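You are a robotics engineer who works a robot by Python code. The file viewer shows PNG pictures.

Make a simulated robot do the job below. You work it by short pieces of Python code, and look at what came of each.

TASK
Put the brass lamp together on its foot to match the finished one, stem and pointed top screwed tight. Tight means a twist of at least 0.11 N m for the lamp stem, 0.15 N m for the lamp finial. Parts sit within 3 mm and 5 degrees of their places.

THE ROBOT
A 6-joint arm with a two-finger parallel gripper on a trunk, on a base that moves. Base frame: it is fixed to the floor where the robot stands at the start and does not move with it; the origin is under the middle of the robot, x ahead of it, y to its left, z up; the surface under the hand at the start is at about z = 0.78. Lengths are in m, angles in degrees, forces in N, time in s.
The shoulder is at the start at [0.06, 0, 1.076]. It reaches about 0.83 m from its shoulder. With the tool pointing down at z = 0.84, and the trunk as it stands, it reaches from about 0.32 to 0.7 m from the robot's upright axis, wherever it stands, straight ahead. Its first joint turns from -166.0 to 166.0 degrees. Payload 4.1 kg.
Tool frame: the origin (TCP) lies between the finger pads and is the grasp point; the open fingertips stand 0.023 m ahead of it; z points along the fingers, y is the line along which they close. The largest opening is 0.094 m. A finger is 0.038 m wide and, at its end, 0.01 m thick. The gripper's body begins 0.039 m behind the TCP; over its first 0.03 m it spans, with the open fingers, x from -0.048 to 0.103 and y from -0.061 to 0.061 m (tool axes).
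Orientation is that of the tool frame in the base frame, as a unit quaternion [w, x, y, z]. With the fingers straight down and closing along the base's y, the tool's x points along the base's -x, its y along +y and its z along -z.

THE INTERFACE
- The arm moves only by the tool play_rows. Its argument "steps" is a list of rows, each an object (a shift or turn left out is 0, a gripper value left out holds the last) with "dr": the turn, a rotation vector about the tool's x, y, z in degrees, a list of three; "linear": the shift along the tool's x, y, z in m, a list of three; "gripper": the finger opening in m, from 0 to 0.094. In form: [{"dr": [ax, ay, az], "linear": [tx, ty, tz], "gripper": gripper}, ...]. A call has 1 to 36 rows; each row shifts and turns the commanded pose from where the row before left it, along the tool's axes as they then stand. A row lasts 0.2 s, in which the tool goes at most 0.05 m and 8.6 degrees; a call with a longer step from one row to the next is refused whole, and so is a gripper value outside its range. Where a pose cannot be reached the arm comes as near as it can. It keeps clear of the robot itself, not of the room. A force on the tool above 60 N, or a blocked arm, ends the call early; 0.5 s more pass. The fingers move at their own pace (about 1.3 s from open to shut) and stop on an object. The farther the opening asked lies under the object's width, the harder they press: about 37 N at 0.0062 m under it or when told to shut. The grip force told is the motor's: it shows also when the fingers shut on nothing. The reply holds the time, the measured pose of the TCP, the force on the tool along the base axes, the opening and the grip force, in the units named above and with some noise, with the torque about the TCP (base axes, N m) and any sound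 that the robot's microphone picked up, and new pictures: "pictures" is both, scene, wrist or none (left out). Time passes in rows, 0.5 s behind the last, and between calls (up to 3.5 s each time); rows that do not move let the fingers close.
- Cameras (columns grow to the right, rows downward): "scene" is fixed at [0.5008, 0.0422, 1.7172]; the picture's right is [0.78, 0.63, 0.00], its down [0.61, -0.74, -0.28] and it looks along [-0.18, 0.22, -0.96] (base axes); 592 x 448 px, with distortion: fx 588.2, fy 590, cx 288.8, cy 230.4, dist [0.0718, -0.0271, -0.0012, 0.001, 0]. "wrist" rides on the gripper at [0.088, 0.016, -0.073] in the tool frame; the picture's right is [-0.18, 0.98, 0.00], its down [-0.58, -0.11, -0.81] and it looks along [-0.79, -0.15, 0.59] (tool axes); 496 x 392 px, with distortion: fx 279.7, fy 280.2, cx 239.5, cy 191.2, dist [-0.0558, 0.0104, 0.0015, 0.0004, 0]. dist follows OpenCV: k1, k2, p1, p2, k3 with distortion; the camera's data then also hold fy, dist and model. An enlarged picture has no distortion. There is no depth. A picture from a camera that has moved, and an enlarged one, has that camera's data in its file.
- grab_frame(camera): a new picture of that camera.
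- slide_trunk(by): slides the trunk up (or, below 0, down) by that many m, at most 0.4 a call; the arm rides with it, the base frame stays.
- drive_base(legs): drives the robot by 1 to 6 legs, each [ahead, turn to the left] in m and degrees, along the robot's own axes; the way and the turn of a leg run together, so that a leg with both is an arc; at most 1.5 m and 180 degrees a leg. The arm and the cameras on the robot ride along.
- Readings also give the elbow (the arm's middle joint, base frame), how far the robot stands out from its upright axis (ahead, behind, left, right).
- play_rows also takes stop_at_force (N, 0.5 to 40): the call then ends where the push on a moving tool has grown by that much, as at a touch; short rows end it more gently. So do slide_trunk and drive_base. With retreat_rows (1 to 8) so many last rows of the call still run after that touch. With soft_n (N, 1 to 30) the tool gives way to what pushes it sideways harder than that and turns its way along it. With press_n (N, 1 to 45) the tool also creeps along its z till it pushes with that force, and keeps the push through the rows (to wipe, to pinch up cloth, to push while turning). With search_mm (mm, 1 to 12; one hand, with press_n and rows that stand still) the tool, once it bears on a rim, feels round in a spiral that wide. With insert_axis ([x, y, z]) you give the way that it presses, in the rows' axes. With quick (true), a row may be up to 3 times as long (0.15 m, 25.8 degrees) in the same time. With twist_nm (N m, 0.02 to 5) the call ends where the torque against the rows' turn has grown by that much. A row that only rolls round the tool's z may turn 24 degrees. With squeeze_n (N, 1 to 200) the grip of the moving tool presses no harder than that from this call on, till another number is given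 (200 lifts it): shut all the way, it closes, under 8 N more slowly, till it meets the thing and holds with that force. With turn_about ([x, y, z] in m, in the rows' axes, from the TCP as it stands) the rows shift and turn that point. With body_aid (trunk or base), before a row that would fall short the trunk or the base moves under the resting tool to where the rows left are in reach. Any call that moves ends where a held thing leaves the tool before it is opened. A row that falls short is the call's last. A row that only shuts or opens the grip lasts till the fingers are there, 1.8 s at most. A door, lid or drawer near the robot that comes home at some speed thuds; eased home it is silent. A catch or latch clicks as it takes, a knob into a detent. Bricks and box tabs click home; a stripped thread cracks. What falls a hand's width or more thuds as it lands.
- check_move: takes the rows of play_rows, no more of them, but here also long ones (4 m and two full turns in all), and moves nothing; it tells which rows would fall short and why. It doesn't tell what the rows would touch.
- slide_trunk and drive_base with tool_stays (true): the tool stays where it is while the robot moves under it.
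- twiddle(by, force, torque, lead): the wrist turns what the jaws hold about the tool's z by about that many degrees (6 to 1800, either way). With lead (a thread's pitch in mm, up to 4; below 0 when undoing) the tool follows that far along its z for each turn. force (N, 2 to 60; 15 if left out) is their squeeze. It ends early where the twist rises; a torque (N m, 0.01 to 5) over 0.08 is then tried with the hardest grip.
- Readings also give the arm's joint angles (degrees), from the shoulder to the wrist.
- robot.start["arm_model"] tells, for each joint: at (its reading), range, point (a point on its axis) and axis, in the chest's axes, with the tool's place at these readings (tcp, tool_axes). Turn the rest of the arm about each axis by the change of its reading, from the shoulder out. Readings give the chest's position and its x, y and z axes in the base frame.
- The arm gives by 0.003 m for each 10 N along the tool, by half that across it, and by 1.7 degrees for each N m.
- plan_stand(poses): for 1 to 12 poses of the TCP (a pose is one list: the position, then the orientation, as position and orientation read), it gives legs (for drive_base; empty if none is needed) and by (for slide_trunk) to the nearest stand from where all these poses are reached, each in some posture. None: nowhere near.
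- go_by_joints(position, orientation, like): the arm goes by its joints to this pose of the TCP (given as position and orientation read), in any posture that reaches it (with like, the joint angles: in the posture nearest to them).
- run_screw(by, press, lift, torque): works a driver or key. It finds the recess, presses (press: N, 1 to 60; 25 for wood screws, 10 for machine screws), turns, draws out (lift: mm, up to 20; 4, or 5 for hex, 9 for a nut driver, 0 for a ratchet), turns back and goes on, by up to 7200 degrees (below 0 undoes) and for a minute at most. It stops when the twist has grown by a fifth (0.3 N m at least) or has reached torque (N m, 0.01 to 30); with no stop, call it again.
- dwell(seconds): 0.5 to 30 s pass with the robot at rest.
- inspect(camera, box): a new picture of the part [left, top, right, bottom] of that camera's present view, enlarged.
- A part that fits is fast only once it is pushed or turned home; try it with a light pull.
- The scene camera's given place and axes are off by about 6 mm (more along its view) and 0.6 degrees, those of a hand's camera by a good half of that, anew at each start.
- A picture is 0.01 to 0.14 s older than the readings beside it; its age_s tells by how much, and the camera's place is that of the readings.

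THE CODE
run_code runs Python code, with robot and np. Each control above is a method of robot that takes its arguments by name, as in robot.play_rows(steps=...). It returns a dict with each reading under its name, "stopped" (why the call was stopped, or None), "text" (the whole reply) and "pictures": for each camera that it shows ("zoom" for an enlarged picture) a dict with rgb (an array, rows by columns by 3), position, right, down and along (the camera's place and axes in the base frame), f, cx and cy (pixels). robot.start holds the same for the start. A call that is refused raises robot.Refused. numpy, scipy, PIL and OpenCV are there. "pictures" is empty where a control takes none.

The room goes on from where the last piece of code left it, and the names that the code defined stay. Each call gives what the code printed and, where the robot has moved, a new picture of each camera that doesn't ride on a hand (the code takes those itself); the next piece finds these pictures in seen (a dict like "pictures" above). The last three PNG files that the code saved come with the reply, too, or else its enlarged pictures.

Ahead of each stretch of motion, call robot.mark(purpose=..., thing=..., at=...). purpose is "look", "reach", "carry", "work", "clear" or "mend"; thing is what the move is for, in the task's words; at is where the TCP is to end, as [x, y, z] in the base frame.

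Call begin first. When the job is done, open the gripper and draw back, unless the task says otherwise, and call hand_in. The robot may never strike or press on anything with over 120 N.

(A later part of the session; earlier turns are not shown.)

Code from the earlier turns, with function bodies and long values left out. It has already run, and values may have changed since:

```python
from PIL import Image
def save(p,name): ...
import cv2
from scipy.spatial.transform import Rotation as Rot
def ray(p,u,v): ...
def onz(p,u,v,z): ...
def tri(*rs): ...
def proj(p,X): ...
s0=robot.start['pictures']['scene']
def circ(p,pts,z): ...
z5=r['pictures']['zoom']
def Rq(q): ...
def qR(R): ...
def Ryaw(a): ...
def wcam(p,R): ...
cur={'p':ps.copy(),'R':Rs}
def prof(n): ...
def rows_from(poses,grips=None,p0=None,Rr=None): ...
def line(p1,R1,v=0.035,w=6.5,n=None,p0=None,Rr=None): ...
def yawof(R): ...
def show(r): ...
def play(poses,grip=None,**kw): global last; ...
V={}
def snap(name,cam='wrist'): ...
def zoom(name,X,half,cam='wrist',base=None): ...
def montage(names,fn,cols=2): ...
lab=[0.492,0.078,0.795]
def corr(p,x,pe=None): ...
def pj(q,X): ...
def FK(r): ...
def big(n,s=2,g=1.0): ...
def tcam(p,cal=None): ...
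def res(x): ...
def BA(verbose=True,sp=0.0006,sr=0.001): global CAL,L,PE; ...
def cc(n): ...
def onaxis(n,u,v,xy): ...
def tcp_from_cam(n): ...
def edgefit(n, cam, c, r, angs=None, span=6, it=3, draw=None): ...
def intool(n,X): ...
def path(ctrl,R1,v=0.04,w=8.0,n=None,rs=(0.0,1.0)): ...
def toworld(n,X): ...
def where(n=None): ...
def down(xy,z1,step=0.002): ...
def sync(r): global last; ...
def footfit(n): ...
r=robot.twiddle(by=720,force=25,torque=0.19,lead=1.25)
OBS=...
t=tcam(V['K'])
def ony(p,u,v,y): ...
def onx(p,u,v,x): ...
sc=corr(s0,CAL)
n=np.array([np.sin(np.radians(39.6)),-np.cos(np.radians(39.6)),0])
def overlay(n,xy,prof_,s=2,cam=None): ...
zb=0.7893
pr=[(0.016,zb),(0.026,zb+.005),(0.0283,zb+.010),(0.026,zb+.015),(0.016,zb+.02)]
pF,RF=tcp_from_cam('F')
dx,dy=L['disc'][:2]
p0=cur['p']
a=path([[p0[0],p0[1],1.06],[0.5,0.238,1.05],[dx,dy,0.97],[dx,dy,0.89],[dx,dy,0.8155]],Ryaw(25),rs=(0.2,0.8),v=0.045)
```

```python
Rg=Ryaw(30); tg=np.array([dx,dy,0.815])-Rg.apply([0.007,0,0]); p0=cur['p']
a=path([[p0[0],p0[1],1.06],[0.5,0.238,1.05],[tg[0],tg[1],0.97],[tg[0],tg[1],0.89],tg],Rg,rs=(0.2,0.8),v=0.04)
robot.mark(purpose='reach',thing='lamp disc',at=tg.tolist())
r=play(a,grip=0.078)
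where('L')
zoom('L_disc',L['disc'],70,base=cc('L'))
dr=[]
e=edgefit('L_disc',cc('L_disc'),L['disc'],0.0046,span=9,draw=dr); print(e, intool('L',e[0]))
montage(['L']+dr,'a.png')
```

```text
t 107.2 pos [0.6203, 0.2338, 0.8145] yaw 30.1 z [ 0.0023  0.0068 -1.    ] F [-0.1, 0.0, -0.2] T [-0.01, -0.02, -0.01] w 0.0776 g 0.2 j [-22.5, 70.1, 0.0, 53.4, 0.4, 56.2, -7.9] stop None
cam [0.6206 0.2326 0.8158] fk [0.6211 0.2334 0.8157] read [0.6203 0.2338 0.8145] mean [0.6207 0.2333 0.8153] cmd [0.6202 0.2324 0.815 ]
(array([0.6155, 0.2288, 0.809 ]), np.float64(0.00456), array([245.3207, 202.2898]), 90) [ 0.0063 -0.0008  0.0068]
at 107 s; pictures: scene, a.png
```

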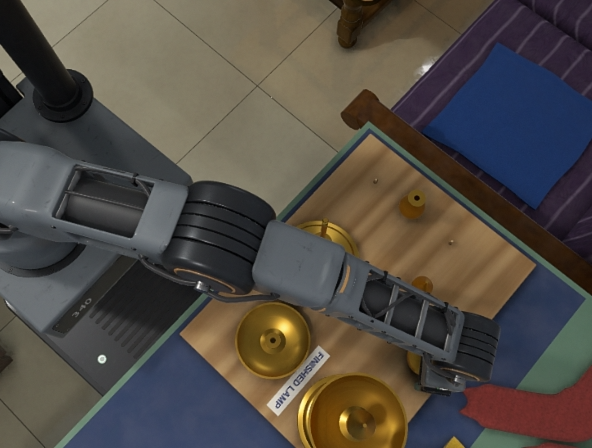

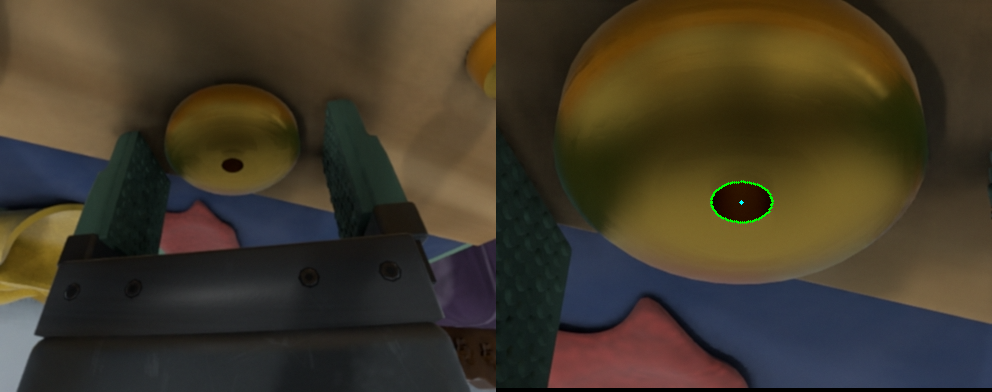

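```python
OBS.append(('L_disc','disc',*e[2])); BA(False); print(L['disc'],intool('L',L['disc']))
tg=cur['p']+cur['R'].apply([0,-0.0006,0])
r=play([(tg,cur['R'])]*2,grip=[None,0.0],squeeze_n=18)
zoom('M_disc',L['disc'],70,base=cc('L')); zt=intool('L',L['disc'])[2]
e=edgefit('M_disc',tcam(V['M_disc']),[0.007,0,zt],0.0046,span=9); print(e)
if 0.05<r['width']<0.06:
    AX=np.array([0.3903,0.2419])
    tg=np.r_[AX,1.046]-cur['R'].apply([e[0][0],e[0][1],0]); p0=cur['p']
    robot.mark(purpose='carry',thing='lamp disc',at=[tg[0],tg[1],0.93])
    a=path([[p0[0],p0[1],0.88],[p0[0],p0[1],0.97],[0.5,0.24,1.07],[tg[0],tg[1],1.085],tg],cur['R'],v=0.036)
    r=play(a)
    where('N')
    zoom('N_disc',toworld('N',e[0]),70,base=cc('N')); zoom('N_stem',np.r_[AX,0.9035],45,base=cc('N')); dr=[]
    e=edgefit('N_disc',tcam(V['N_disc']),e[0],0.0046,span=9,draw=dr); print(e,toworld('N',e[0]+[0,0,0.02]))
    print(edgefit('N_stem',cc('N_stem'),np.r_[AX,0.9035],0.016,span=9,draw=dr))
    montage(['N']+dr,'a.png')
```

```text
[0.6142 0.2288 0.8093] [ 0.0072 -0.0006  0.006 ]
t 108.9 pos [0.6204, 0.2324, 0.8145] yaw 30.1 z [ 0.0023  0.0068 -1.    ] F [0.6, 0.6, 0.9] T [0.02, 0.0, -0.01] w 0.0547 g 17.9 j [-22.5, 70.0, 0.0, 53.6, 0.4, 56.2, -7.9] stop None
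(array([0.0079, 0.0001, 0.006 ]), np.float64(0.00446), array([251.5717, 192.8851]), 90)
t 113.8 pos [0.398, 0.2454, 1.0467] yaw 30.1 z [-0.0005  0.0019 -1.    ] F [0.9, 0.3, -2.4] T [0.0, -0.03, -0.03] w 0.0547 g 18.2 j [-36.0, 14.2, 0.0, 107.5, 0.2, 58.3, 5.8] stop None
cam [0.3972 0.2457 1.0479] fk [0.3974 0.2456 1.0468] read [0.398  0.2454 1.0467] mean [0.3975 0.2456 1.0471] cmd [0.3972 0.2458 1.046 ]
(array([0.0079, 0.0001, 0.006 ]), np.float64(0.00448), array([248.816 , 195.7823]), 90) [0.3903 0.2418 1.0219]
(array([0.3911, 0.2423, 0.9035]), np.float64(0.01612), array([250.3799,  97.2684]), 47)
at 114 s; pictures: scene, a.png
```

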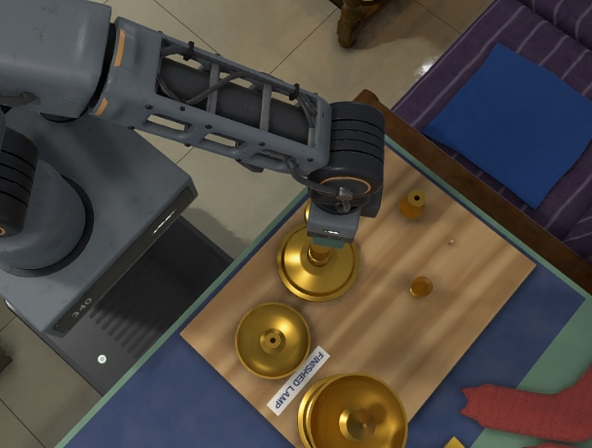

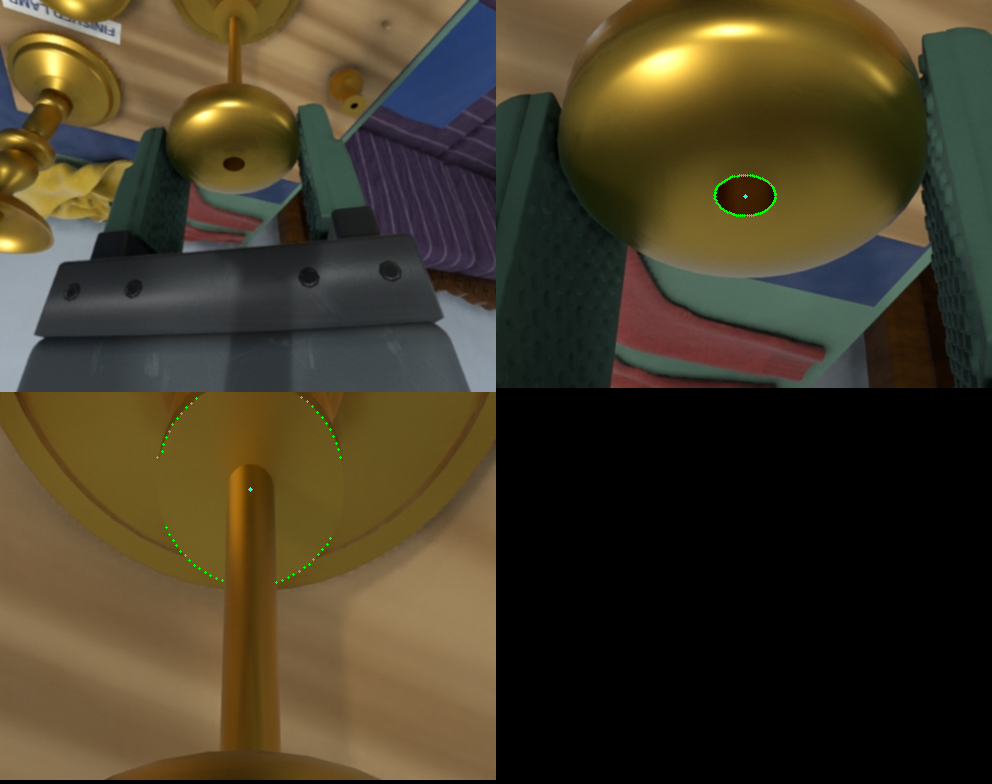

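```python
r=play(down(cur['p'][:2]+[0.0005,0.0002],1.003,0.004),stop_at_force=5)
where('O'); save(V['O'],'a.png')
```

```text
t 116.4 pos [0.3969, 0.246, 1.0022] yaw 30.1 z [-0.0005  0.0019 -1.    ] F [-0.1, 0.3, -2.5] T [-0.02, -0.01, 0.01] w 0.0547 g 17.2 j [-36.1, 18.0, 0.0, 110.5, 0.2, 51.4, 5.8] stop None
cam [0.3953 0.2452 1.0027] fk [0.3971 0.2463 1.0035] read [0.3969 0.246  1.0022] mean [0.3964 0.2458 1.0028] cmd [0.3977 0.246  1.003 ]
at 116 s; pictures: scene, a.png
```

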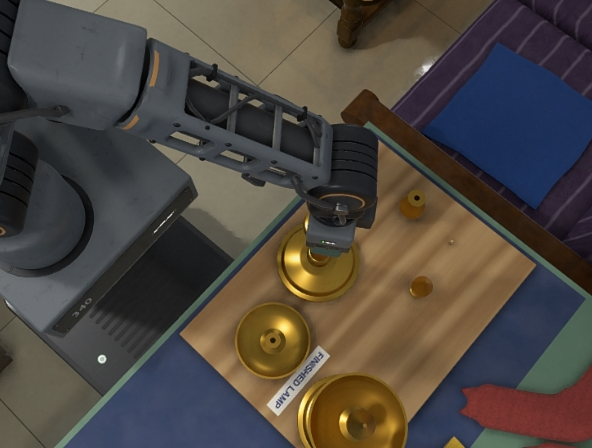

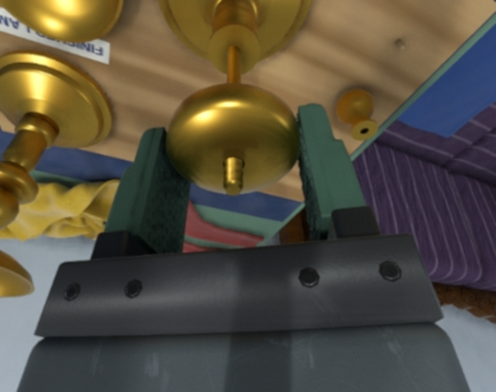

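```python
ct=np.array([0.0079,0.0001,0.016]); c0=cur['p']+cur['R'].apply(ct); Rv=cur['R']; print(c0)
a=[]
for s in prof(12):
    R=Rv*Rot.from_rotvec([0,np.radians(28*s),0]); c=c0+[0,0,-0.022*s]; a.append((c-R.apply(ct),R))
b=[(a[-1][0]-[0,0,0.05],a[-1][1])]
print(robot.check_move(steps=rows_from(a+b))['text'])
r=play(a,squeeze_n=9,stop_at_force=9)
where('P'); 
print(np.array(r['position'])+Rq(r['orientation']).apply(ct))
zoom('P_disc',toworld('P',ct),70,base=cc('P')); montage(['P','P_disc'],'a.png')
print(pj(cc('P_disc'),np.r_[AX,1.0105]), intool('P',np.r_[AX,1.0105]))
```

```text
[0.3908 0.2421 0.987 ]
every row is in reach
t 119.1 pos [0.4028, 0.2496, 0.9777] yaw 30.4 z [-0.4021 -0.2318 -0.8858] F [-0.9, -1.5, -3.4] T [0.03, -0.05, 0.01] w 0.055 g 8.1 j [-35.1, 36.4, 0.0, 90.3, 2.4, 80.8, 3.8] stop None
cam [0.4014 0.2495 0.9774] fk [0.4032 0.25   0.9767] read [0.4028 0.2496 0.9777] mean [0.4025 0.2497 0.9773] cmd [0.4034 0.2493 0.9754]
[0.3903 0.2424 0.9672]
[202.3481 328.5123] [ 0.0273 -0.0009 -0.0231]
at 119 s; pictures: scene, a.png
```

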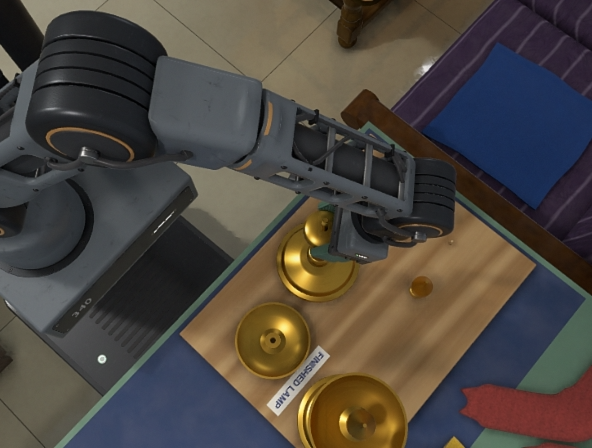

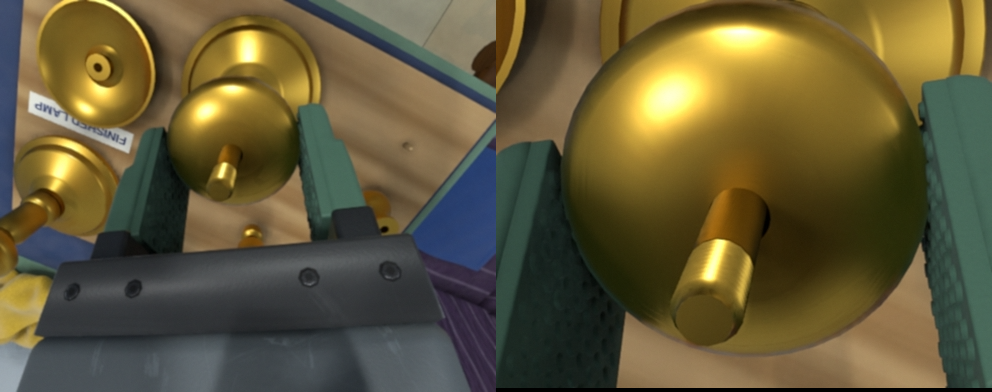

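```python
zoom('P_hub',L['bowl'],33,base=cc('P')); zoom('P_lab',lab,50,base=cc('P')); zoom('P_bowl',L['bowl'],66,base=cc('P'))
montage(['P_hub','P_lab','P_bowl'],'b.png')
z0=cur['p'][2]
a=down(cur['p'][:2],z0-0.046,0.005); a+=[(a[-1][0]-[0,0,0.002*i],a[-1][1]) for i in range(1,7)]
r=play(a,stop_at_force=4)
where('Q'); print(np.array(r['position'])+Rq(r['orientation']).apply(ct)); save(V['Q'],'a.png')
```

```text
t 122.4 pos [0.4015, 0.2497, 0.9258] yaw 30.3 z [-0.4041 -0.2318 -0.8849] F [0.1, 0.3, -2.7] T [0.01, -0.02, 0.02] w 0.0548 g 7.5 j [-35.1, 41.6, 0.0, 91.3, 2.4, 74.7, 3.6] stop stopped in row 14: the force on the tool changed by as much as was asked; the commanded pose now lies on the row's line, as far along as the tool got
cam [0.4011 0.2492 0.9259] fk [0.4028 0.2495 0.926 ] read [0.4015 0.2497 0.9258] mean [0.4018 0.2495 0.9259] cmd [0.4015 0.2497 0.9258]
[0.3889 0.2426 0.9153]
at 122 s; pictures: scene, b.png, a.png
```

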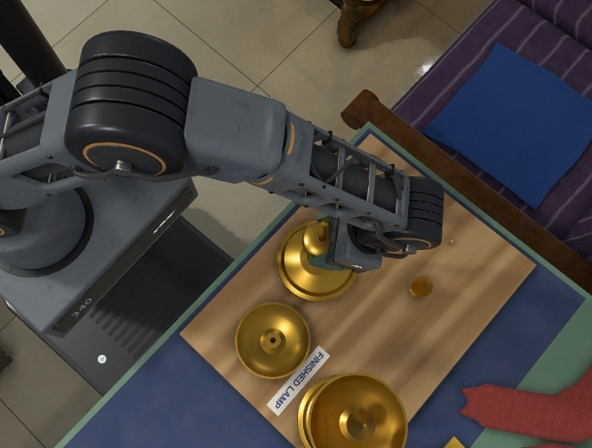

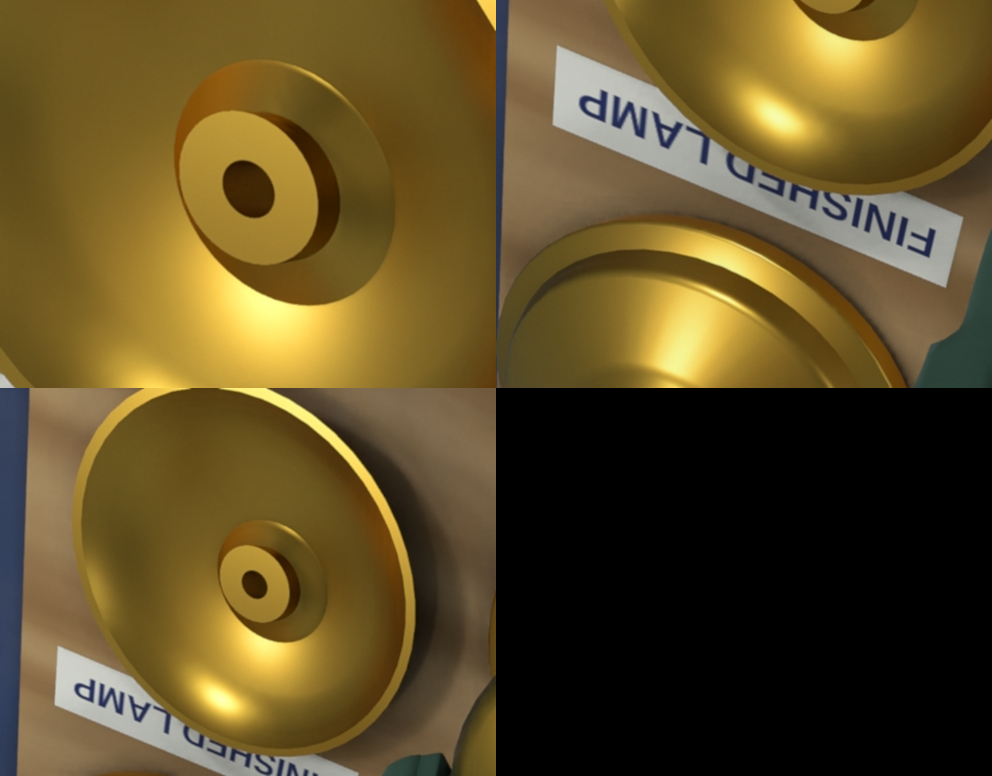

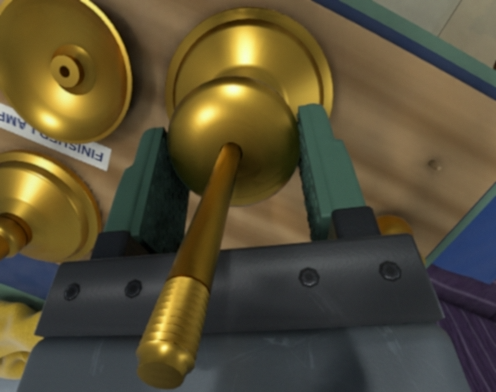

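```python
OBS+=[('P_hub','bowl',248.5,189),('P_lab','l1',467.5,217),('P_lab','l2',451,287.5),('P_lab','l3',57,124.5),('P_lab','l4',61.5,45)]
BA()
pr=[(0.014,zb),(0.0195,zb+.009),(0.0213,zb+.018),(0.0195,zb+.028),(0.015,zb+.036),(0.0105,zb+.044),(0.0143,zb+.053),(0.0143,zb+.056)]
zoom('Q_bowl',L['bowl'],70,base=cc('Q')); zoom('Q_hub',L['bowl'],36,base=cc('Q'))
montage([overlay(n,L['bell'],pr,1) for n in('F_bell','J_bell')]+['Q_bowl','Q_hub'],'a.png')
dr=[]
for n in ('I_bowl','J_bowl','P_bowl','D_bowl','S_bowl'):
    print(n,[edgefit(n,cc(n),np.r_[L['bowl'][:2],z],0.0575,span=5,draw=dr if z==0.815 else None)[:2] for z in(0.813,0.815)])
montage(dr,'b.png')
```

```text
cost 69.0668471475191 n 111
cal [-0.0025  0.0046 -0.0148  0.013  -0.0054 -0.0124  0.0006 -0.0045 -0.0015
  0.0022  0.0061  0.0036] 
 sd [0.0024 0.0029 0.0019 0.0031 0.0026 0.0017 0.0002 0.0004 0.0007 0.0012
 0.0014 0.0012] [0.0186 0.0481 0.0227]
bell [0.452  0.4112 0.8461] [0.0005 0.0005 0.0009]
bowl [0.4174 0.0966 0.806 ] [0.0004 0.0005 0.0008]
c1 [0.2961 0.0107 0.7894] [0.0006 0.0009 0.001 ]
c2 [0.6639 0.466  0.7892] [0.0008 0.0007 0.0009]
disc [0.6141 0.2287 0.81  ] [0.0005 0.0004 0.0008]
fin [0.5431 0.3058 0.8642] [0.0004 0.0003 0.0007]
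l1 [0.4762 0.1382 0.7903] [0.0004 0.0004 0.0008]
l2 [0.5001 0.1372 0.7903] [0.0004 0.0004 0.0008]
l3 [0.4952 0.0169 0.7903] [0.0006 0.0007 0.0009]
l4 [0.4713 0.018  0.7902] [0.0005 0.0007 0.0009]
rod [0.5371 0.4064 0.9646] [0.0004 0.0005 0.0007]
stem [0.5371 0.4063 0.8581] [0.0004 0.0004 0.0008]
stud [0.3903 0.2418 0.8499] [0.0004 0.0004 0.0008]
[('wz1', 'l1', [-2.2, 0.1]), ('P_lab', 'l2', [-1.6, -0.3])]
[array([0.0004, 0.0001, 0.0006]), array([-0.0008, -0.0008, -0.0004]), array([-0.0005,  0.    ,  0.0005]), array([ 0.0009,  0.0001, -0.0005]), array([ 0.    ,  0.0004, -0.0007]), array([-0.0002,  0.    ,  0.0003]), array([ 0.0002, -0.0003,  0.    ]), array([0.0003, 0.0004, 0.0005]), array([-0.0003,  0.0002, -0.0003])]
I_bowl [(array([0.4175, 0.098 , 0.813 ]), np.float64(0.05782)), (array([0.4176, 0.0975, 0.815 ]), np.float64(0.05611))]
J_bowl [(array([0.4167, 0.0974, 0.813 ]), np.float64(0.05779)), (array([0.4168, 0.0973, 0.815 ]), np.float64(0.05578))]
P_bowl [(array([0.4171, 0.0971, 0.813 ]), np.float64(0.05799)), (array([0.4166, 0.0981, 0.815 ]), np.float64(0.05756))]
D_bowl [(array([0.4177, 0.0984, 0.813 ]), np.float64(0.05784)), (array([0.4204, 0.0977, 0.815 ]), np.float64(0.0547))]
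S_bowl [(array([0.4174, 0.0966, 0.813 ]), np.float64(0.05804)), (array([0.4176, 0.0964, 0.815 ]), np.float64(0.05791))]
at 122 s; pictures: a.png, b.png
```

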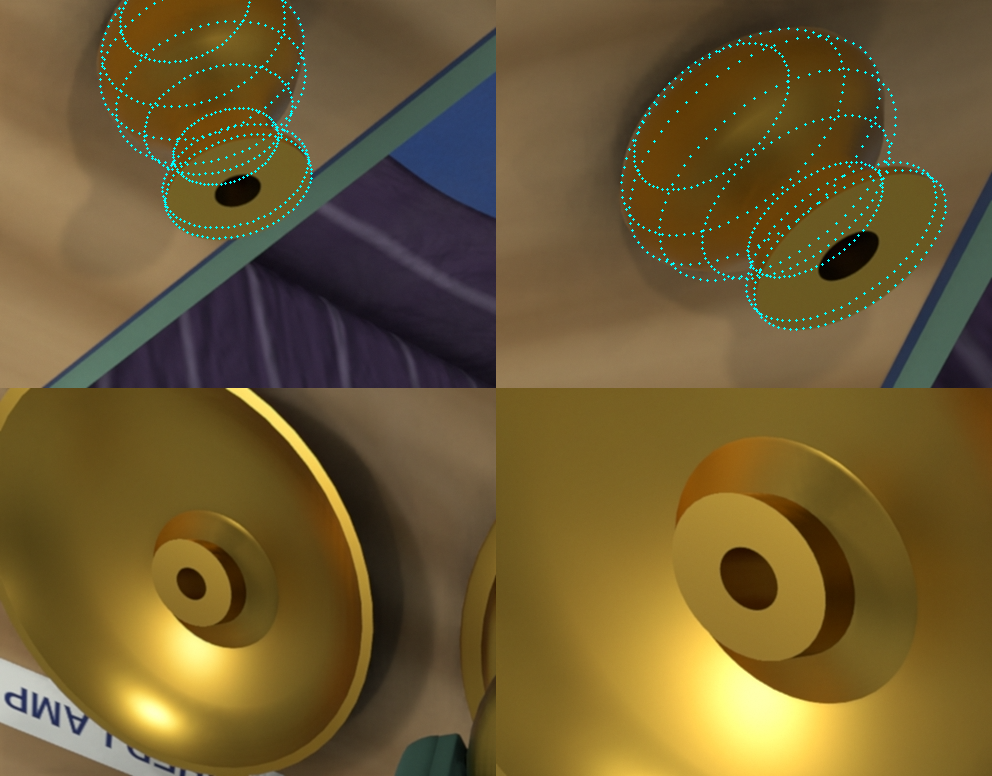

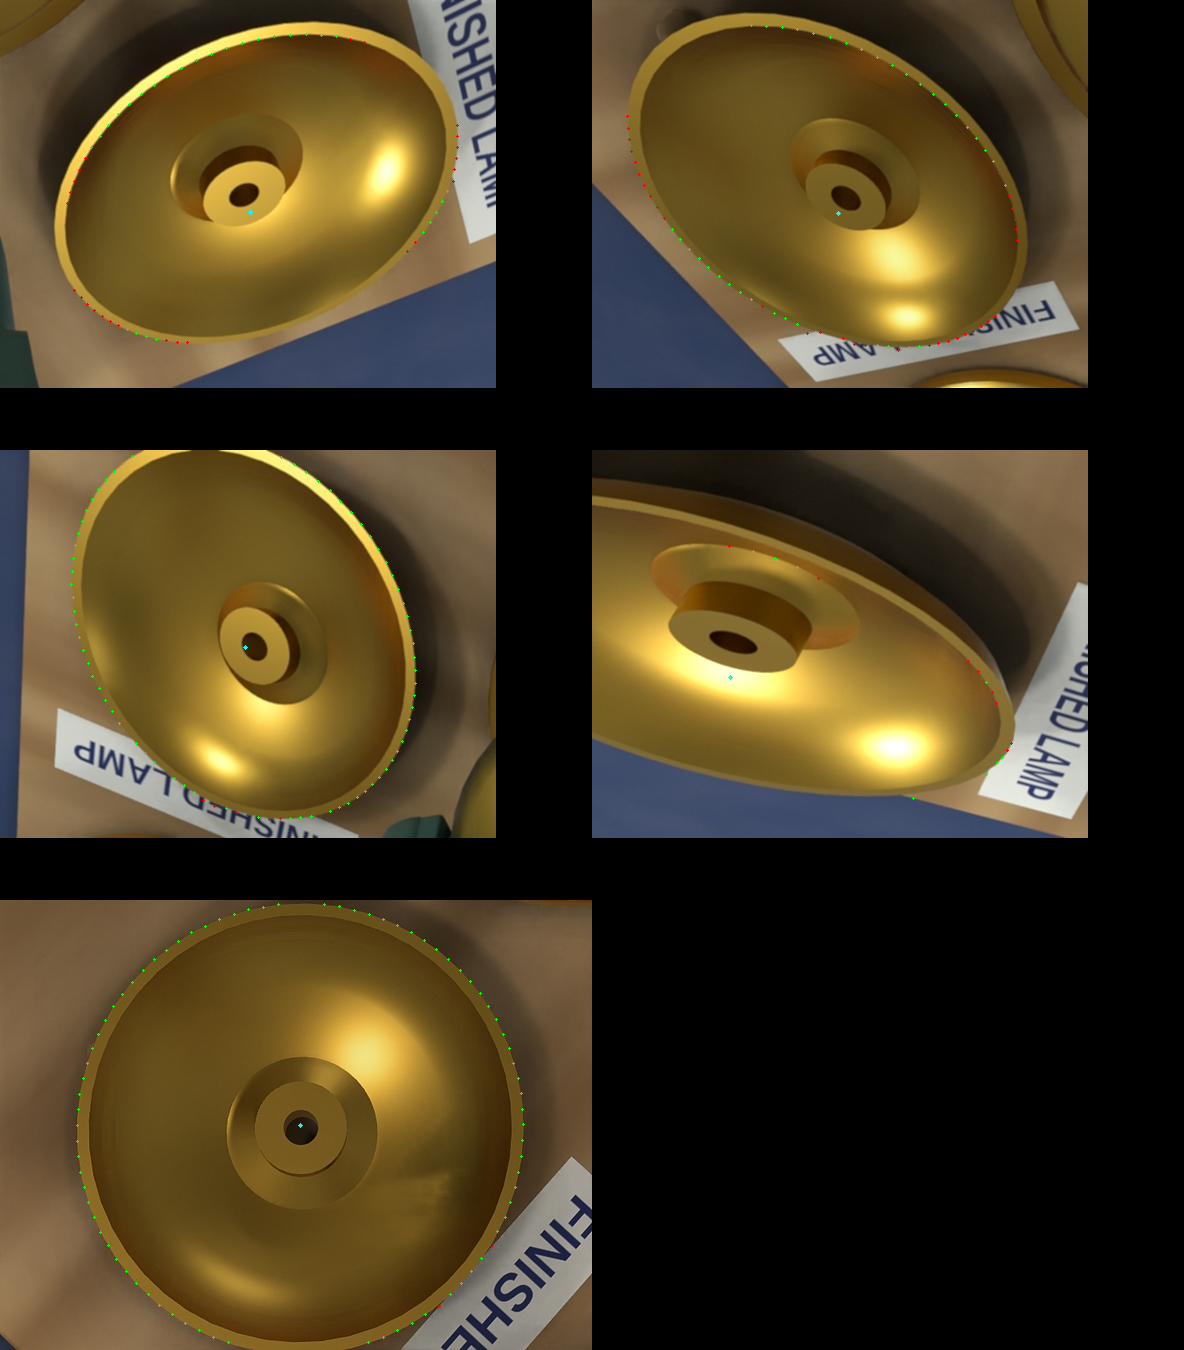

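```python
zb=0.790
bx,by=L['bell'][:2]; p0=cur['p']; back=-cur['R'].apply([0,0,1]); tg=np.array([bx,by,0.852])
robot.mark(purpose='clear',thing='lamp disc',at=p0.tolist())
r=play([(p0,cur['R'])],grip=0.072)
robot.mark(purpose='reach',thing='lamp bead (pear-shaped)',at=tg.tolist())
a=path([p0+back*0.05+[0,0,0.005],p0+back*0.115,[bx+0.004,by,0.99],[bx,by,0.91],tg],Ryaw(30),rs=(0.33,0.8),v=0.036)
print(len(a))
for p,R in a[:12]: print(p,R.inv().apply(np.r_[AX,1.0105]-p))
g=[None]*len(a); g[-6]=0.046
r=play(a,grip=g)
where('R')
zoom('R_bell',L['bell']-[0,0,0.02],75,base=cc('R'))
dr=[]
e=edgefit('R_bell',cc('R_bell'),L['bell'],0.0142,span=9,draw=dr); print(e, intool('R',e[0]))
OBS.append(('R_bell','bell',*e[2])); BA(False); print(L['bell'],intool('R',L['bell']))
montage(['R']+dr,'a.png')
```

```text
t 123.4 pos [0.4019, 0.2496, 0.9266] yaw 30.3 z [-0.4041 -0.2318 -0.8849] F [0.8, 0.2, 0.8] T [-0.01, 0.0, -0.03] w 0.0719 g 0.1 j [-35.1, 41.6, 0.0, 91.2, 2.4, 74.8, 3.6] stop None
19
[0.403  0.2506 0.9295] [ 0.0513 -0.0009 -0.0645]
[0.4052 0.2518 0.9347] [ 0.0511 -0.0009 -0.0588]
[0.4085 0.2537 0.9426] [ 0.0508 -0.0009 -0.05  ]
[0.4134 0.2566 0.9543] [ 0.0504 -0.0009 -0.0369]
[0.4204 0.2605 0.9703] [ 0.05   -0.0009 -0.0191]
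[0.4296 0.2658 0.9906] [ 0.05   -0.0009  0.0038]
[0.4412 0.277  1.012 ] [ 0.0543 -0.0048  0.0291]
[0.4484 0.3065 1.0162] [ 0.0727 -0.0267  0.0399]
[0.4517 0.3393 1.01  ] [ 0.0949 -0.0534  0.0372]
[0.4535 0.3717 0.9988] [ 0.1178 -0.0805  0.0247]
[0.4546 0.3992 0.98  ] [ 0.1379 -0.1039 -0.0006]
[0.4541 0.4112 0.9519] [ 0.1467 -0.1146 -0.0389]
t 127.7 pos [0.4538, 0.4104, 0.8512] yaw 30.0 z [-0.0058 -0.0016 -1.    ] F [0.4, -0.4, -0.7] T [0.01, -0.03, 0.01] w 0.0523 g 0.1 j [-46.1, 58.1, 0.0, 70.6, 0.1, 51.6, 16.1] stop None
cam [0.4528 0.4091 0.8517] fk [0.4543 0.4099 0.8511] read [0.4538 0.4104 0.8512] mean [0.4536 0.4098 0.8513] cmd [0.452  0.4112 0.852 ]
(array([0.4517, 0.4102, 0.8461]), np.float64(0.01414), array([244.667 , 276.5905]), 86) [0.0004 0.0014 0.0056]
[0.452  0.4109 0.846 ] [0.0001 0.0014 0.0059]
at 128 s; pictures: scene, a.png
```

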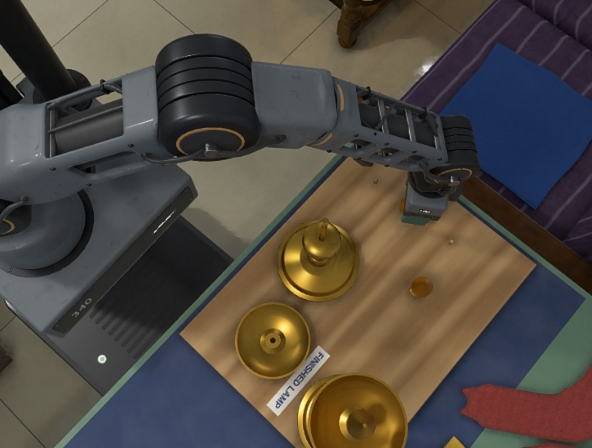

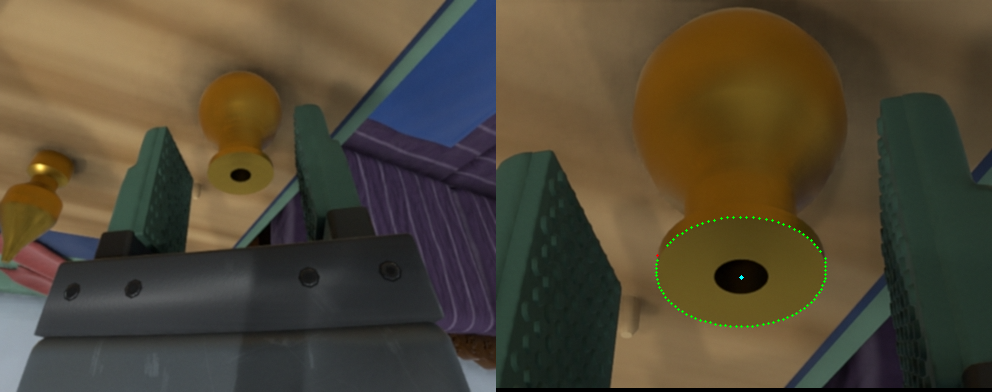

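```python
tg=cur['p']+cur['R'].apply([0,0.0012,0])
r=play([(tg,cur['R'])]*2,grip=[None,0.0],squeeze_n=30)
where('T')
zoom('T_bell',L['bell']-[0,0,0.02],75,base=cc('R')); dr=[]
e=edgefit('T_bell',tcam(V['T_bell']),[0,0,0.0058],0.0142,span=9,draw=dr); print(e)
for n in ('R_bell','T_bell'):
    print(edgefit(n,tcam(V[n]),[0,0,0.0058],0.0142,span=9)[:2], edgefit(n,tcam(V[n]),[0,0,0.051],0.0205,angs=np.arange(-70,70,3),span=12,draw=dr)[:2])
montage(['T']+dr,'a.png')
```

```text
t 129.0 pos [0.4534, 0.4119, 0.8521] yaw 29.8 z [-0.0023 -0.0068 -1.    ] F [0.6, -0.3, 0.8] T [0.0, -0.04, -0.02] w 0.0275 g 28.8 j [-46.3, 58.1, 0.0, 70.3, -0.2, 51.9, 16.5] stop None
cam [0.4539 0.4111 0.8515] fk [0.4541 0.4114 0.8526] read [0.4534 0.4119 0.8521] mean [0.4538 0.4115 0.8521] cmd [0.4514 0.4123 0.852 ]
(array([0.0014, 0.    , 0.0058]), np.float64(0.01405), array([240.1626, 275.7723]), 77)
(array([0.0002, 0.0014, 0.0058]), np.float64(0.01419)) (array([0.0018, 0.0016, 0.051 ]), np.float64(0.01987))
(array([0.0014, 0.    , 0.0058]), np.float64(0.01405)) (array([0.0029, 0.0007, 0.051 ]), np.float64(0.01951))
at 129 s; pictures: scene, a.png
```

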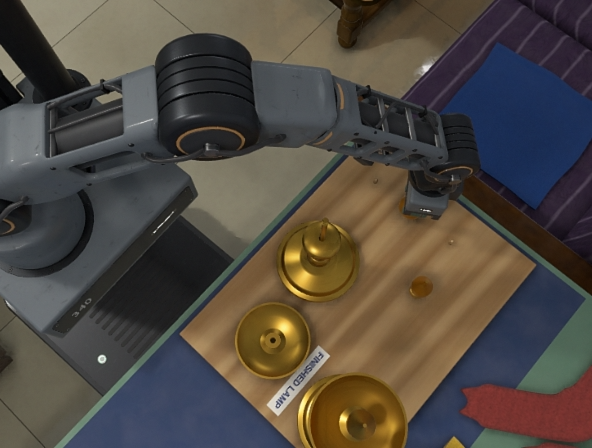

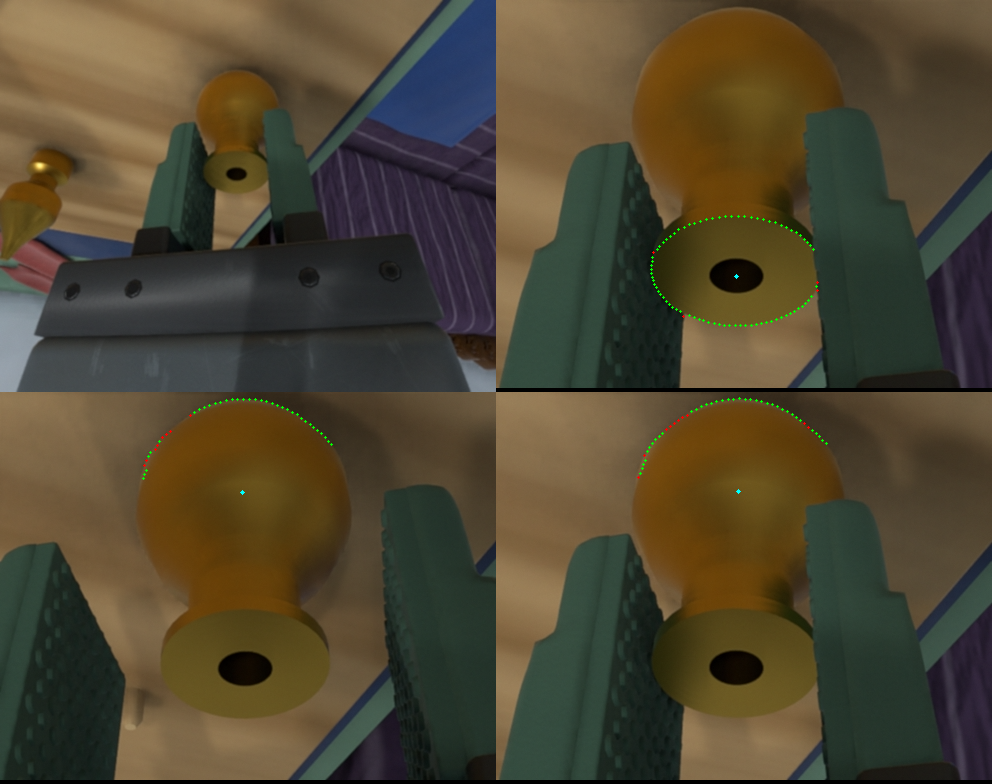

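```python
ctb=np.array([0.0005,0.0002,0.0625])
tg=np.r_[AX,1.020]-cur['R'].apply(ctb); p0=cur['p']
robot.mark(purpose='carry',thing='lamp bead (pear-shaped)',at=[tg[0],tg[1],0.986])
a=path([[p0[0]+0.001,p0[1],0.92],[p0[0],p0[1],1.02],[0.42,0.32,1.11],[tg[0],tg[1],1.12],tg],cur['R'],v=0.036)
r=play(a)
where('U')
V['U_bell']=robot.inspect(camera='wrist',box=[146,68,335,218])['pictures']['zoom']
zoom('U_disc',np.r_[AX,0.93],55,base=cc('U')); dr=[]
e=edgefit('U_bell',tcam(V['U_bell']),[0,0,0.0058],0.0142,span=9,draw=dr); print(e)
print(edgefit('U_bell',tcam(V['U_bell']),[0,0,0.051],0.0205,angs=np.arange(-70,70,3),span=12,draw=dr)[:2])
print('bottom',toworld('U',ctb))
print(edgefit('U_disc',cc('U_disc'),np.r_[AX,0.914],0.028,angs=30+np.r_[np.arange(70,112,2),np.arange(250,292,2)],span=9,draw=dr))
montage(['U']+dr,'a.png')
zoom('SU',np.r_[AX,1.0],38,cam='scene',base=corr(s0,CAL)); save(V['SU'],'b.png')
```

```text
t 133.4 pos [0.3919, 0.2418, 1.082] yaw 29.8 z [-0.0023 -0.0068 -1.    ] F [1.0, 0.5, -2.4] T [0.03, -0.02, -0.02] w 0.0275 g 28.9 j [-36.0, 10.8, 0.0, 105.5, -0.1, 64.0, 6.1] stop None
cam [0.3934 0.2411 1.0837] fk [0.3931 0.2415 1.0822] read [0.3919 0.2418 1.082 ] mean [0.3928 0.2415 1.0826] cmd [0.3908 0.242  1.0825]
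(array([0.0014, 0.0001, 0.0058]), np.float64(0.01405), array([237.8681, 275.8073]), 76)
(array([0.0031, 0.0009, 0.051 ]), np.float64(0.01919))
bottom [0.3926 0.2407 1.0212]
(array([0.3937, 0.2423, 0.914 ]), np.float64(0.0275), array([243.2799,  69.972 ]), 38)
at 133 s; pictures: scene, a.png, b.png
```

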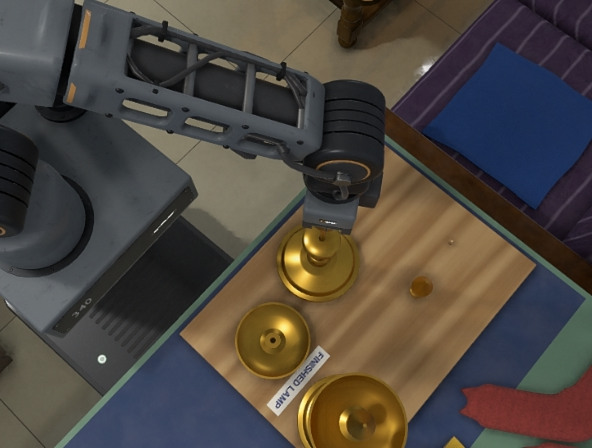

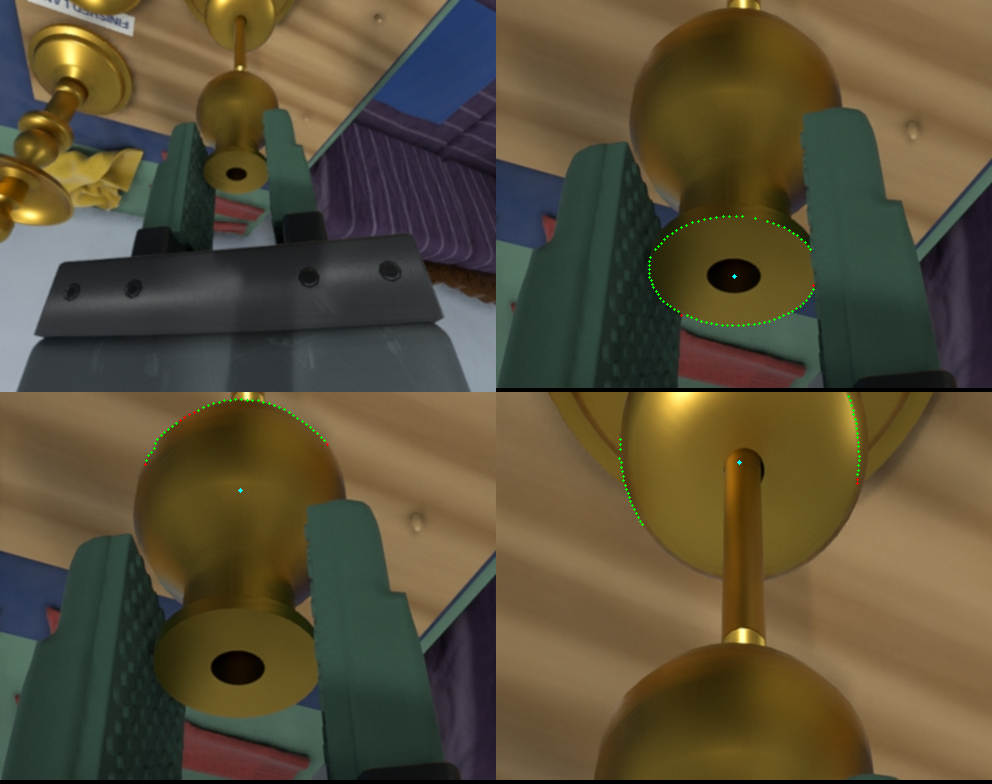

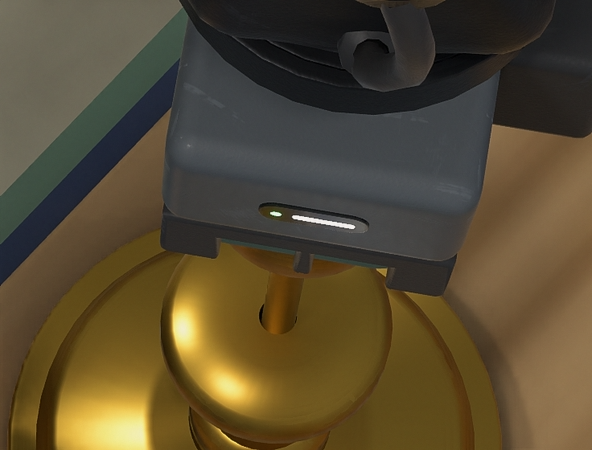

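```python
def near_edge(n,u,v,xy,r_):
    o,d=ray(cc(n),u,v); h=d[:2]/np.linalg.norm(d[:2]); return onaxis(n,u,v,np.array(xy)[:2]-h*r_)
zr=near_edge('C_rod',207,106.5,L['rod'],0.004)[0]; print(zr,near_edge('D_rod',256,27,L['rod'],0.004),L['rod'][2]-zr)
ZTOP=1.0105; zring=ZTOP-(L['rod'][2]-zr)
def ring(n,u,v):
    o,d=ray(cc(n),u,v); h=d[:2]/np.linalg.norm(d[:2]); return onz(cc(n),u,v,zring)[:2]+h*0.004
print('ring',ring('U_disc',248,236.5),'hole',onz(cc('U_disc'),248.5,77,0.924),'bottom',toworld('U',ctb))
print('foot now',edgefit('SU',cc('SU'),np.r_[AX,0.797],0.068,span=7)[:2],'before',edgefit('S_stud',cc('S_stud'),np.r_[AX,0.797],0.068,angs=np.arange(0,200,4),span=7)[:2])
print('scene rod in disc',onz(cc('SU'),279,317,0.924))
zoom('U_lab',L['l2'],33,base=cc('U')); print([pj(cc('U_lab'),L[k]) for k in('l1','l2')]); save(V['U_lab'],'a.png')
```

```text
0.9512134569232196 (np.float64(0.9514564158981587), 0.00012247733621769037) 0.01321241094574055
ring [0.3917 0.2425] hole [0.391  0.2426 0.924 ] bottom [0.3926 0.2407 1.0212]
foot now (array([0.3897, 0.2427, 0.797 ]), np.float64(0.06762)) before (array([0.3901, 0.2416, 0.797 ]), np.float64(0.06808))
scene rod in disc [0.3899 0.2423 0.924 ]
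[array([260.9107,  87.5227]), array([251.986, 195.545])]
at 133 s; pictures: a.png
```

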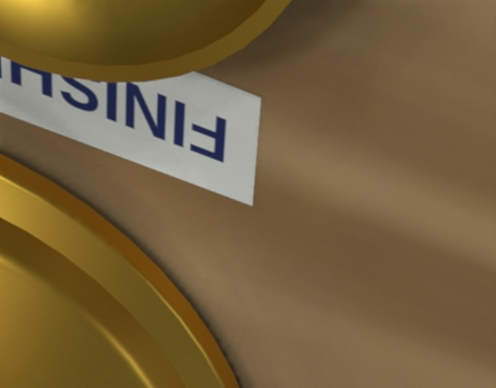

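```python
OBS+=[('U_lab','l1',261,98),('U_lab','l2',252.7,206)]; BA(False)
print('ring',ring('U_disc',248,236.5),'hole',onz(cc('U_disc'),248.5,77,0.924),'bottom',toworld('U',ctb))
t1=cur['p']+[-0.0013,0.0013,-0.003]
r=play(path([t1,t1-[0,0,0.0045]],cur['R'],n=3))
m=where('W')
V['W_disc']=robot.inspect(camera='wrist',box=[170,0,309,110])['pictures']['zoom']
print('bottom',toworld('W',ctb), m+Rq(r['orientation']).apply(ctb))
zoom('W_lab',L['l2'],33,base=cc('W')); montage(['W_disc','W_lab'],'a.png')
```

```text
ring [0.3902 0.2421] hole [0.3895 0.2423 0.924 ] bottom [0.3915 0.2404 1.0206]
t 134.5 pos [0.392, 0.243, 1.0748] yaw 29.9 z [-0.0028 -0.0049 -1.    ] F [-0.3, -0.7, -2.4] T [0.01, 0.0, 0.0] w 0.0275 g 29.1 j [-36.4, 11.2, 0.0, 106.3, -0.1, 62.8, 6.5] stop None
cam [0.3899 0.2432 1.0766] fk [0.391  0.2435 1.0749] read [0.392  0.243  1.0748] mean [0.391  0.2432 1.0754] cmd [0.3895 0.2433 1.075 ]
bottom [0.3891 0.2427 1.0141] [0.3902 0.2428 1.0129]
at 134 s; pictures: scene, a.png
```

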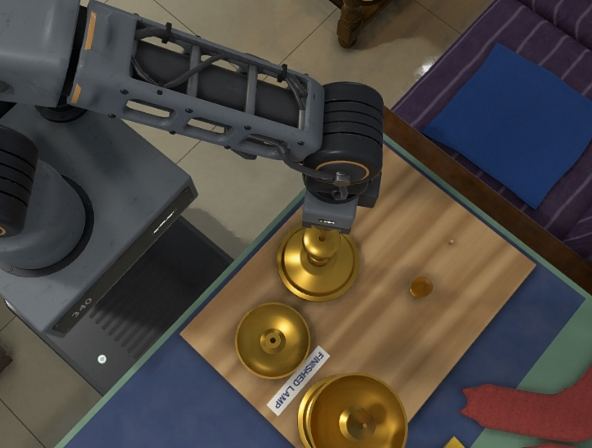

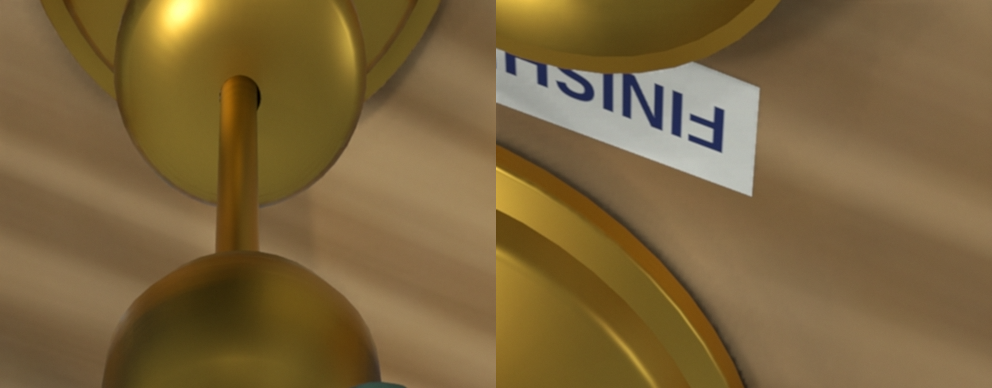

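```python
OBS+=[('W_lab','l1',263.5,87.5),('W_lab','l2',255.7,196)]; BA(False)
h=onz(cc('W_disc'),239,97,0.924); b=toworld('W',ctb); print(h,b)
AX=np.array([0.3900,0.2423]); d=AX-b[:2]; print(d)
xy=cur['p'][:2]+np.clip(d,-0.001,0.001)
a=down(xy,1.066,0.002); 
a+=[(np.r_[xy,z],cur['R']) for z in np.arange(1.061,0.9925,-0.005)]
z=a[-1][0][2]; a+=[(np.r_[xy,z-0.002*i],cur['R']) for i in range(1,8)]
print(len(a),a[-1][0])
r=play(a,stop_at_force=5)
where('X'); save(V['X'],'a.png')
```

```text
[0.3896 0.2424 0.924 ] [0.3892 0.2427 1.0141]
[ 0.0008 -0.0004]
26 [0.3903 0.2428 0.982 ]
t 136.7 pos [0.3929, 0.2439, 1.0581] yaw 29.9 z [-0.0028 -0.0049 -1.    ] F [0.6, -0.5, -2.3] T [0.0, 0.0, 0.0] w 0.0275 g 28.7 j [-36.3, 12.6, 0.0, 107.5, -0.1, 60.2, 6.4] stop stopped in row 9: the force on the tool changed by as much as was asked; the commanded pose now lies on the row's line, as far along as the tool got
cam [0.3915 0.2438 1.0572] fk [0.3925 0.2438 1.0581] read [0.3929 0.2439 1.0581] mean [0.3923 0.2438 1.0578] cmd [0.3929 0.2439 1.0581]
at 137 s; pictures: scene, a.png
```

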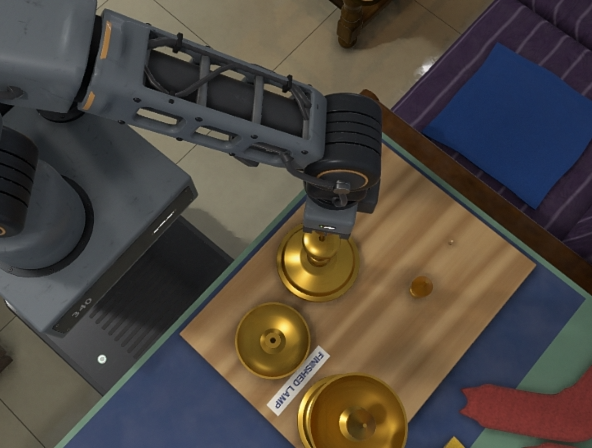

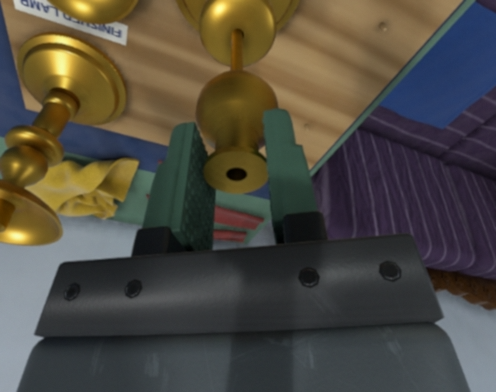

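```python
V['X_disc']=robot.inspect(camera='wrist',box=[170,0,309,110])['pictures']['zoom']
V['X_bell']=robot.inspect(camera='wrist',box=[146,68,335,218])['pictures']['zoom']
print(edgefit('X_bell',tcam(V['X_bell']),[0,0,0.0058],0.0142,span=9))
print(edgefit('X_bell',tcam(V['X_bell']),[0,0,0.051],0.0205,angs=np.arange(-70,70,3),span=12)[:2])
zoom('X_lab',L['l2'],33,base=cc('X')); zoom('SX',np.r_[AX,1.0],38,cam='scene',base=corr(s0,CAL))
print(edgefit('SX',cc('SX'),np.r_[AX,0.797],0.068,span=7)[:2],edgefit('SU',cc('SU'),np.r_[AX,0.797],0.068,span=7)[:2])
montage(['X_disc','X_lab','X_bell','SX'],'a.png')
```

```text
(array([ 0.0012, -0.    ,  0.0058]), np.float64(0.01402), array([237.576 , 276.3236]), 75)
(array([0.0011, 0.0003, 0.051 ]), np.float64(0.02083))
(array([0.3898, 0.2426, 0.797 ]), np.float64(0.06773)) (array([0.3898, 0.2427, 0.797 ]), np.float64(0.06766))
at 137 s; pictures: a.png
```

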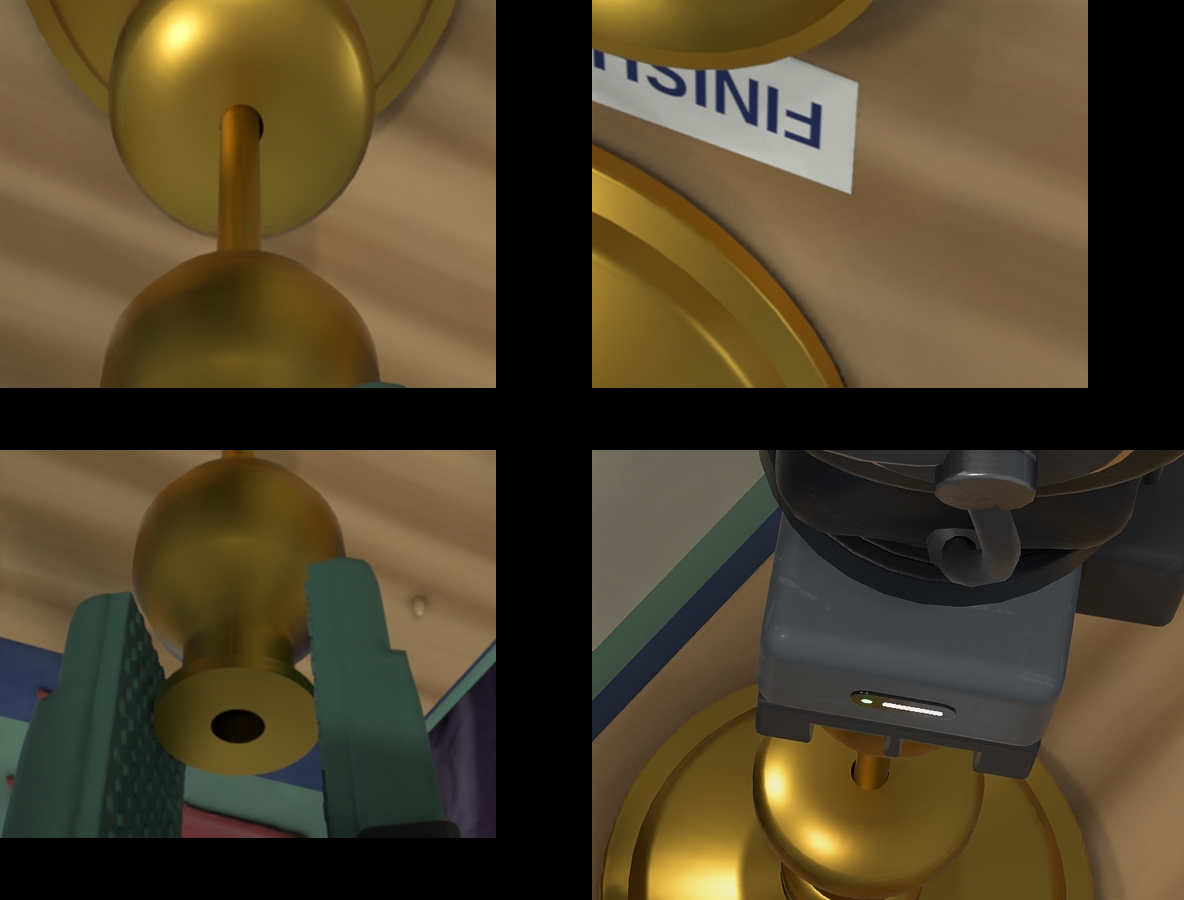

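```python
OBS+=[('X_lab','l1',266.5,83),('X_lab','l2',259.3,193.7)]
OBS+=[('U_disc','ax',248,77),('W_disc','ax',239,97),('X_disc','ax',240.5,127),('SX','ax',280.5,323)]
BA(False); print(L['ax'])
for n in 'UWX': print(n,toworld(n,[0,0,0]),toworld(n,ctb),toworld(n,[0.0005,0,0.0065]))
```

```text
[0.3899 0.2424 0.9232]
U [0.3924 0.241  1.0831] [0.3916 0.2406 1.0206] [0.392  0.2407 1.0766]
W [0.39   0.2431 1.0764] [0.3892 0.2427 1.0139] [0.3896 0.2429 1.0699]
X [0.3919 0.2434 1.0579] [0.3911 0.243  0.9954] [0.3914 0.2431 1.0514]
at 137 s; pictures: none, as the robot has not moved
```

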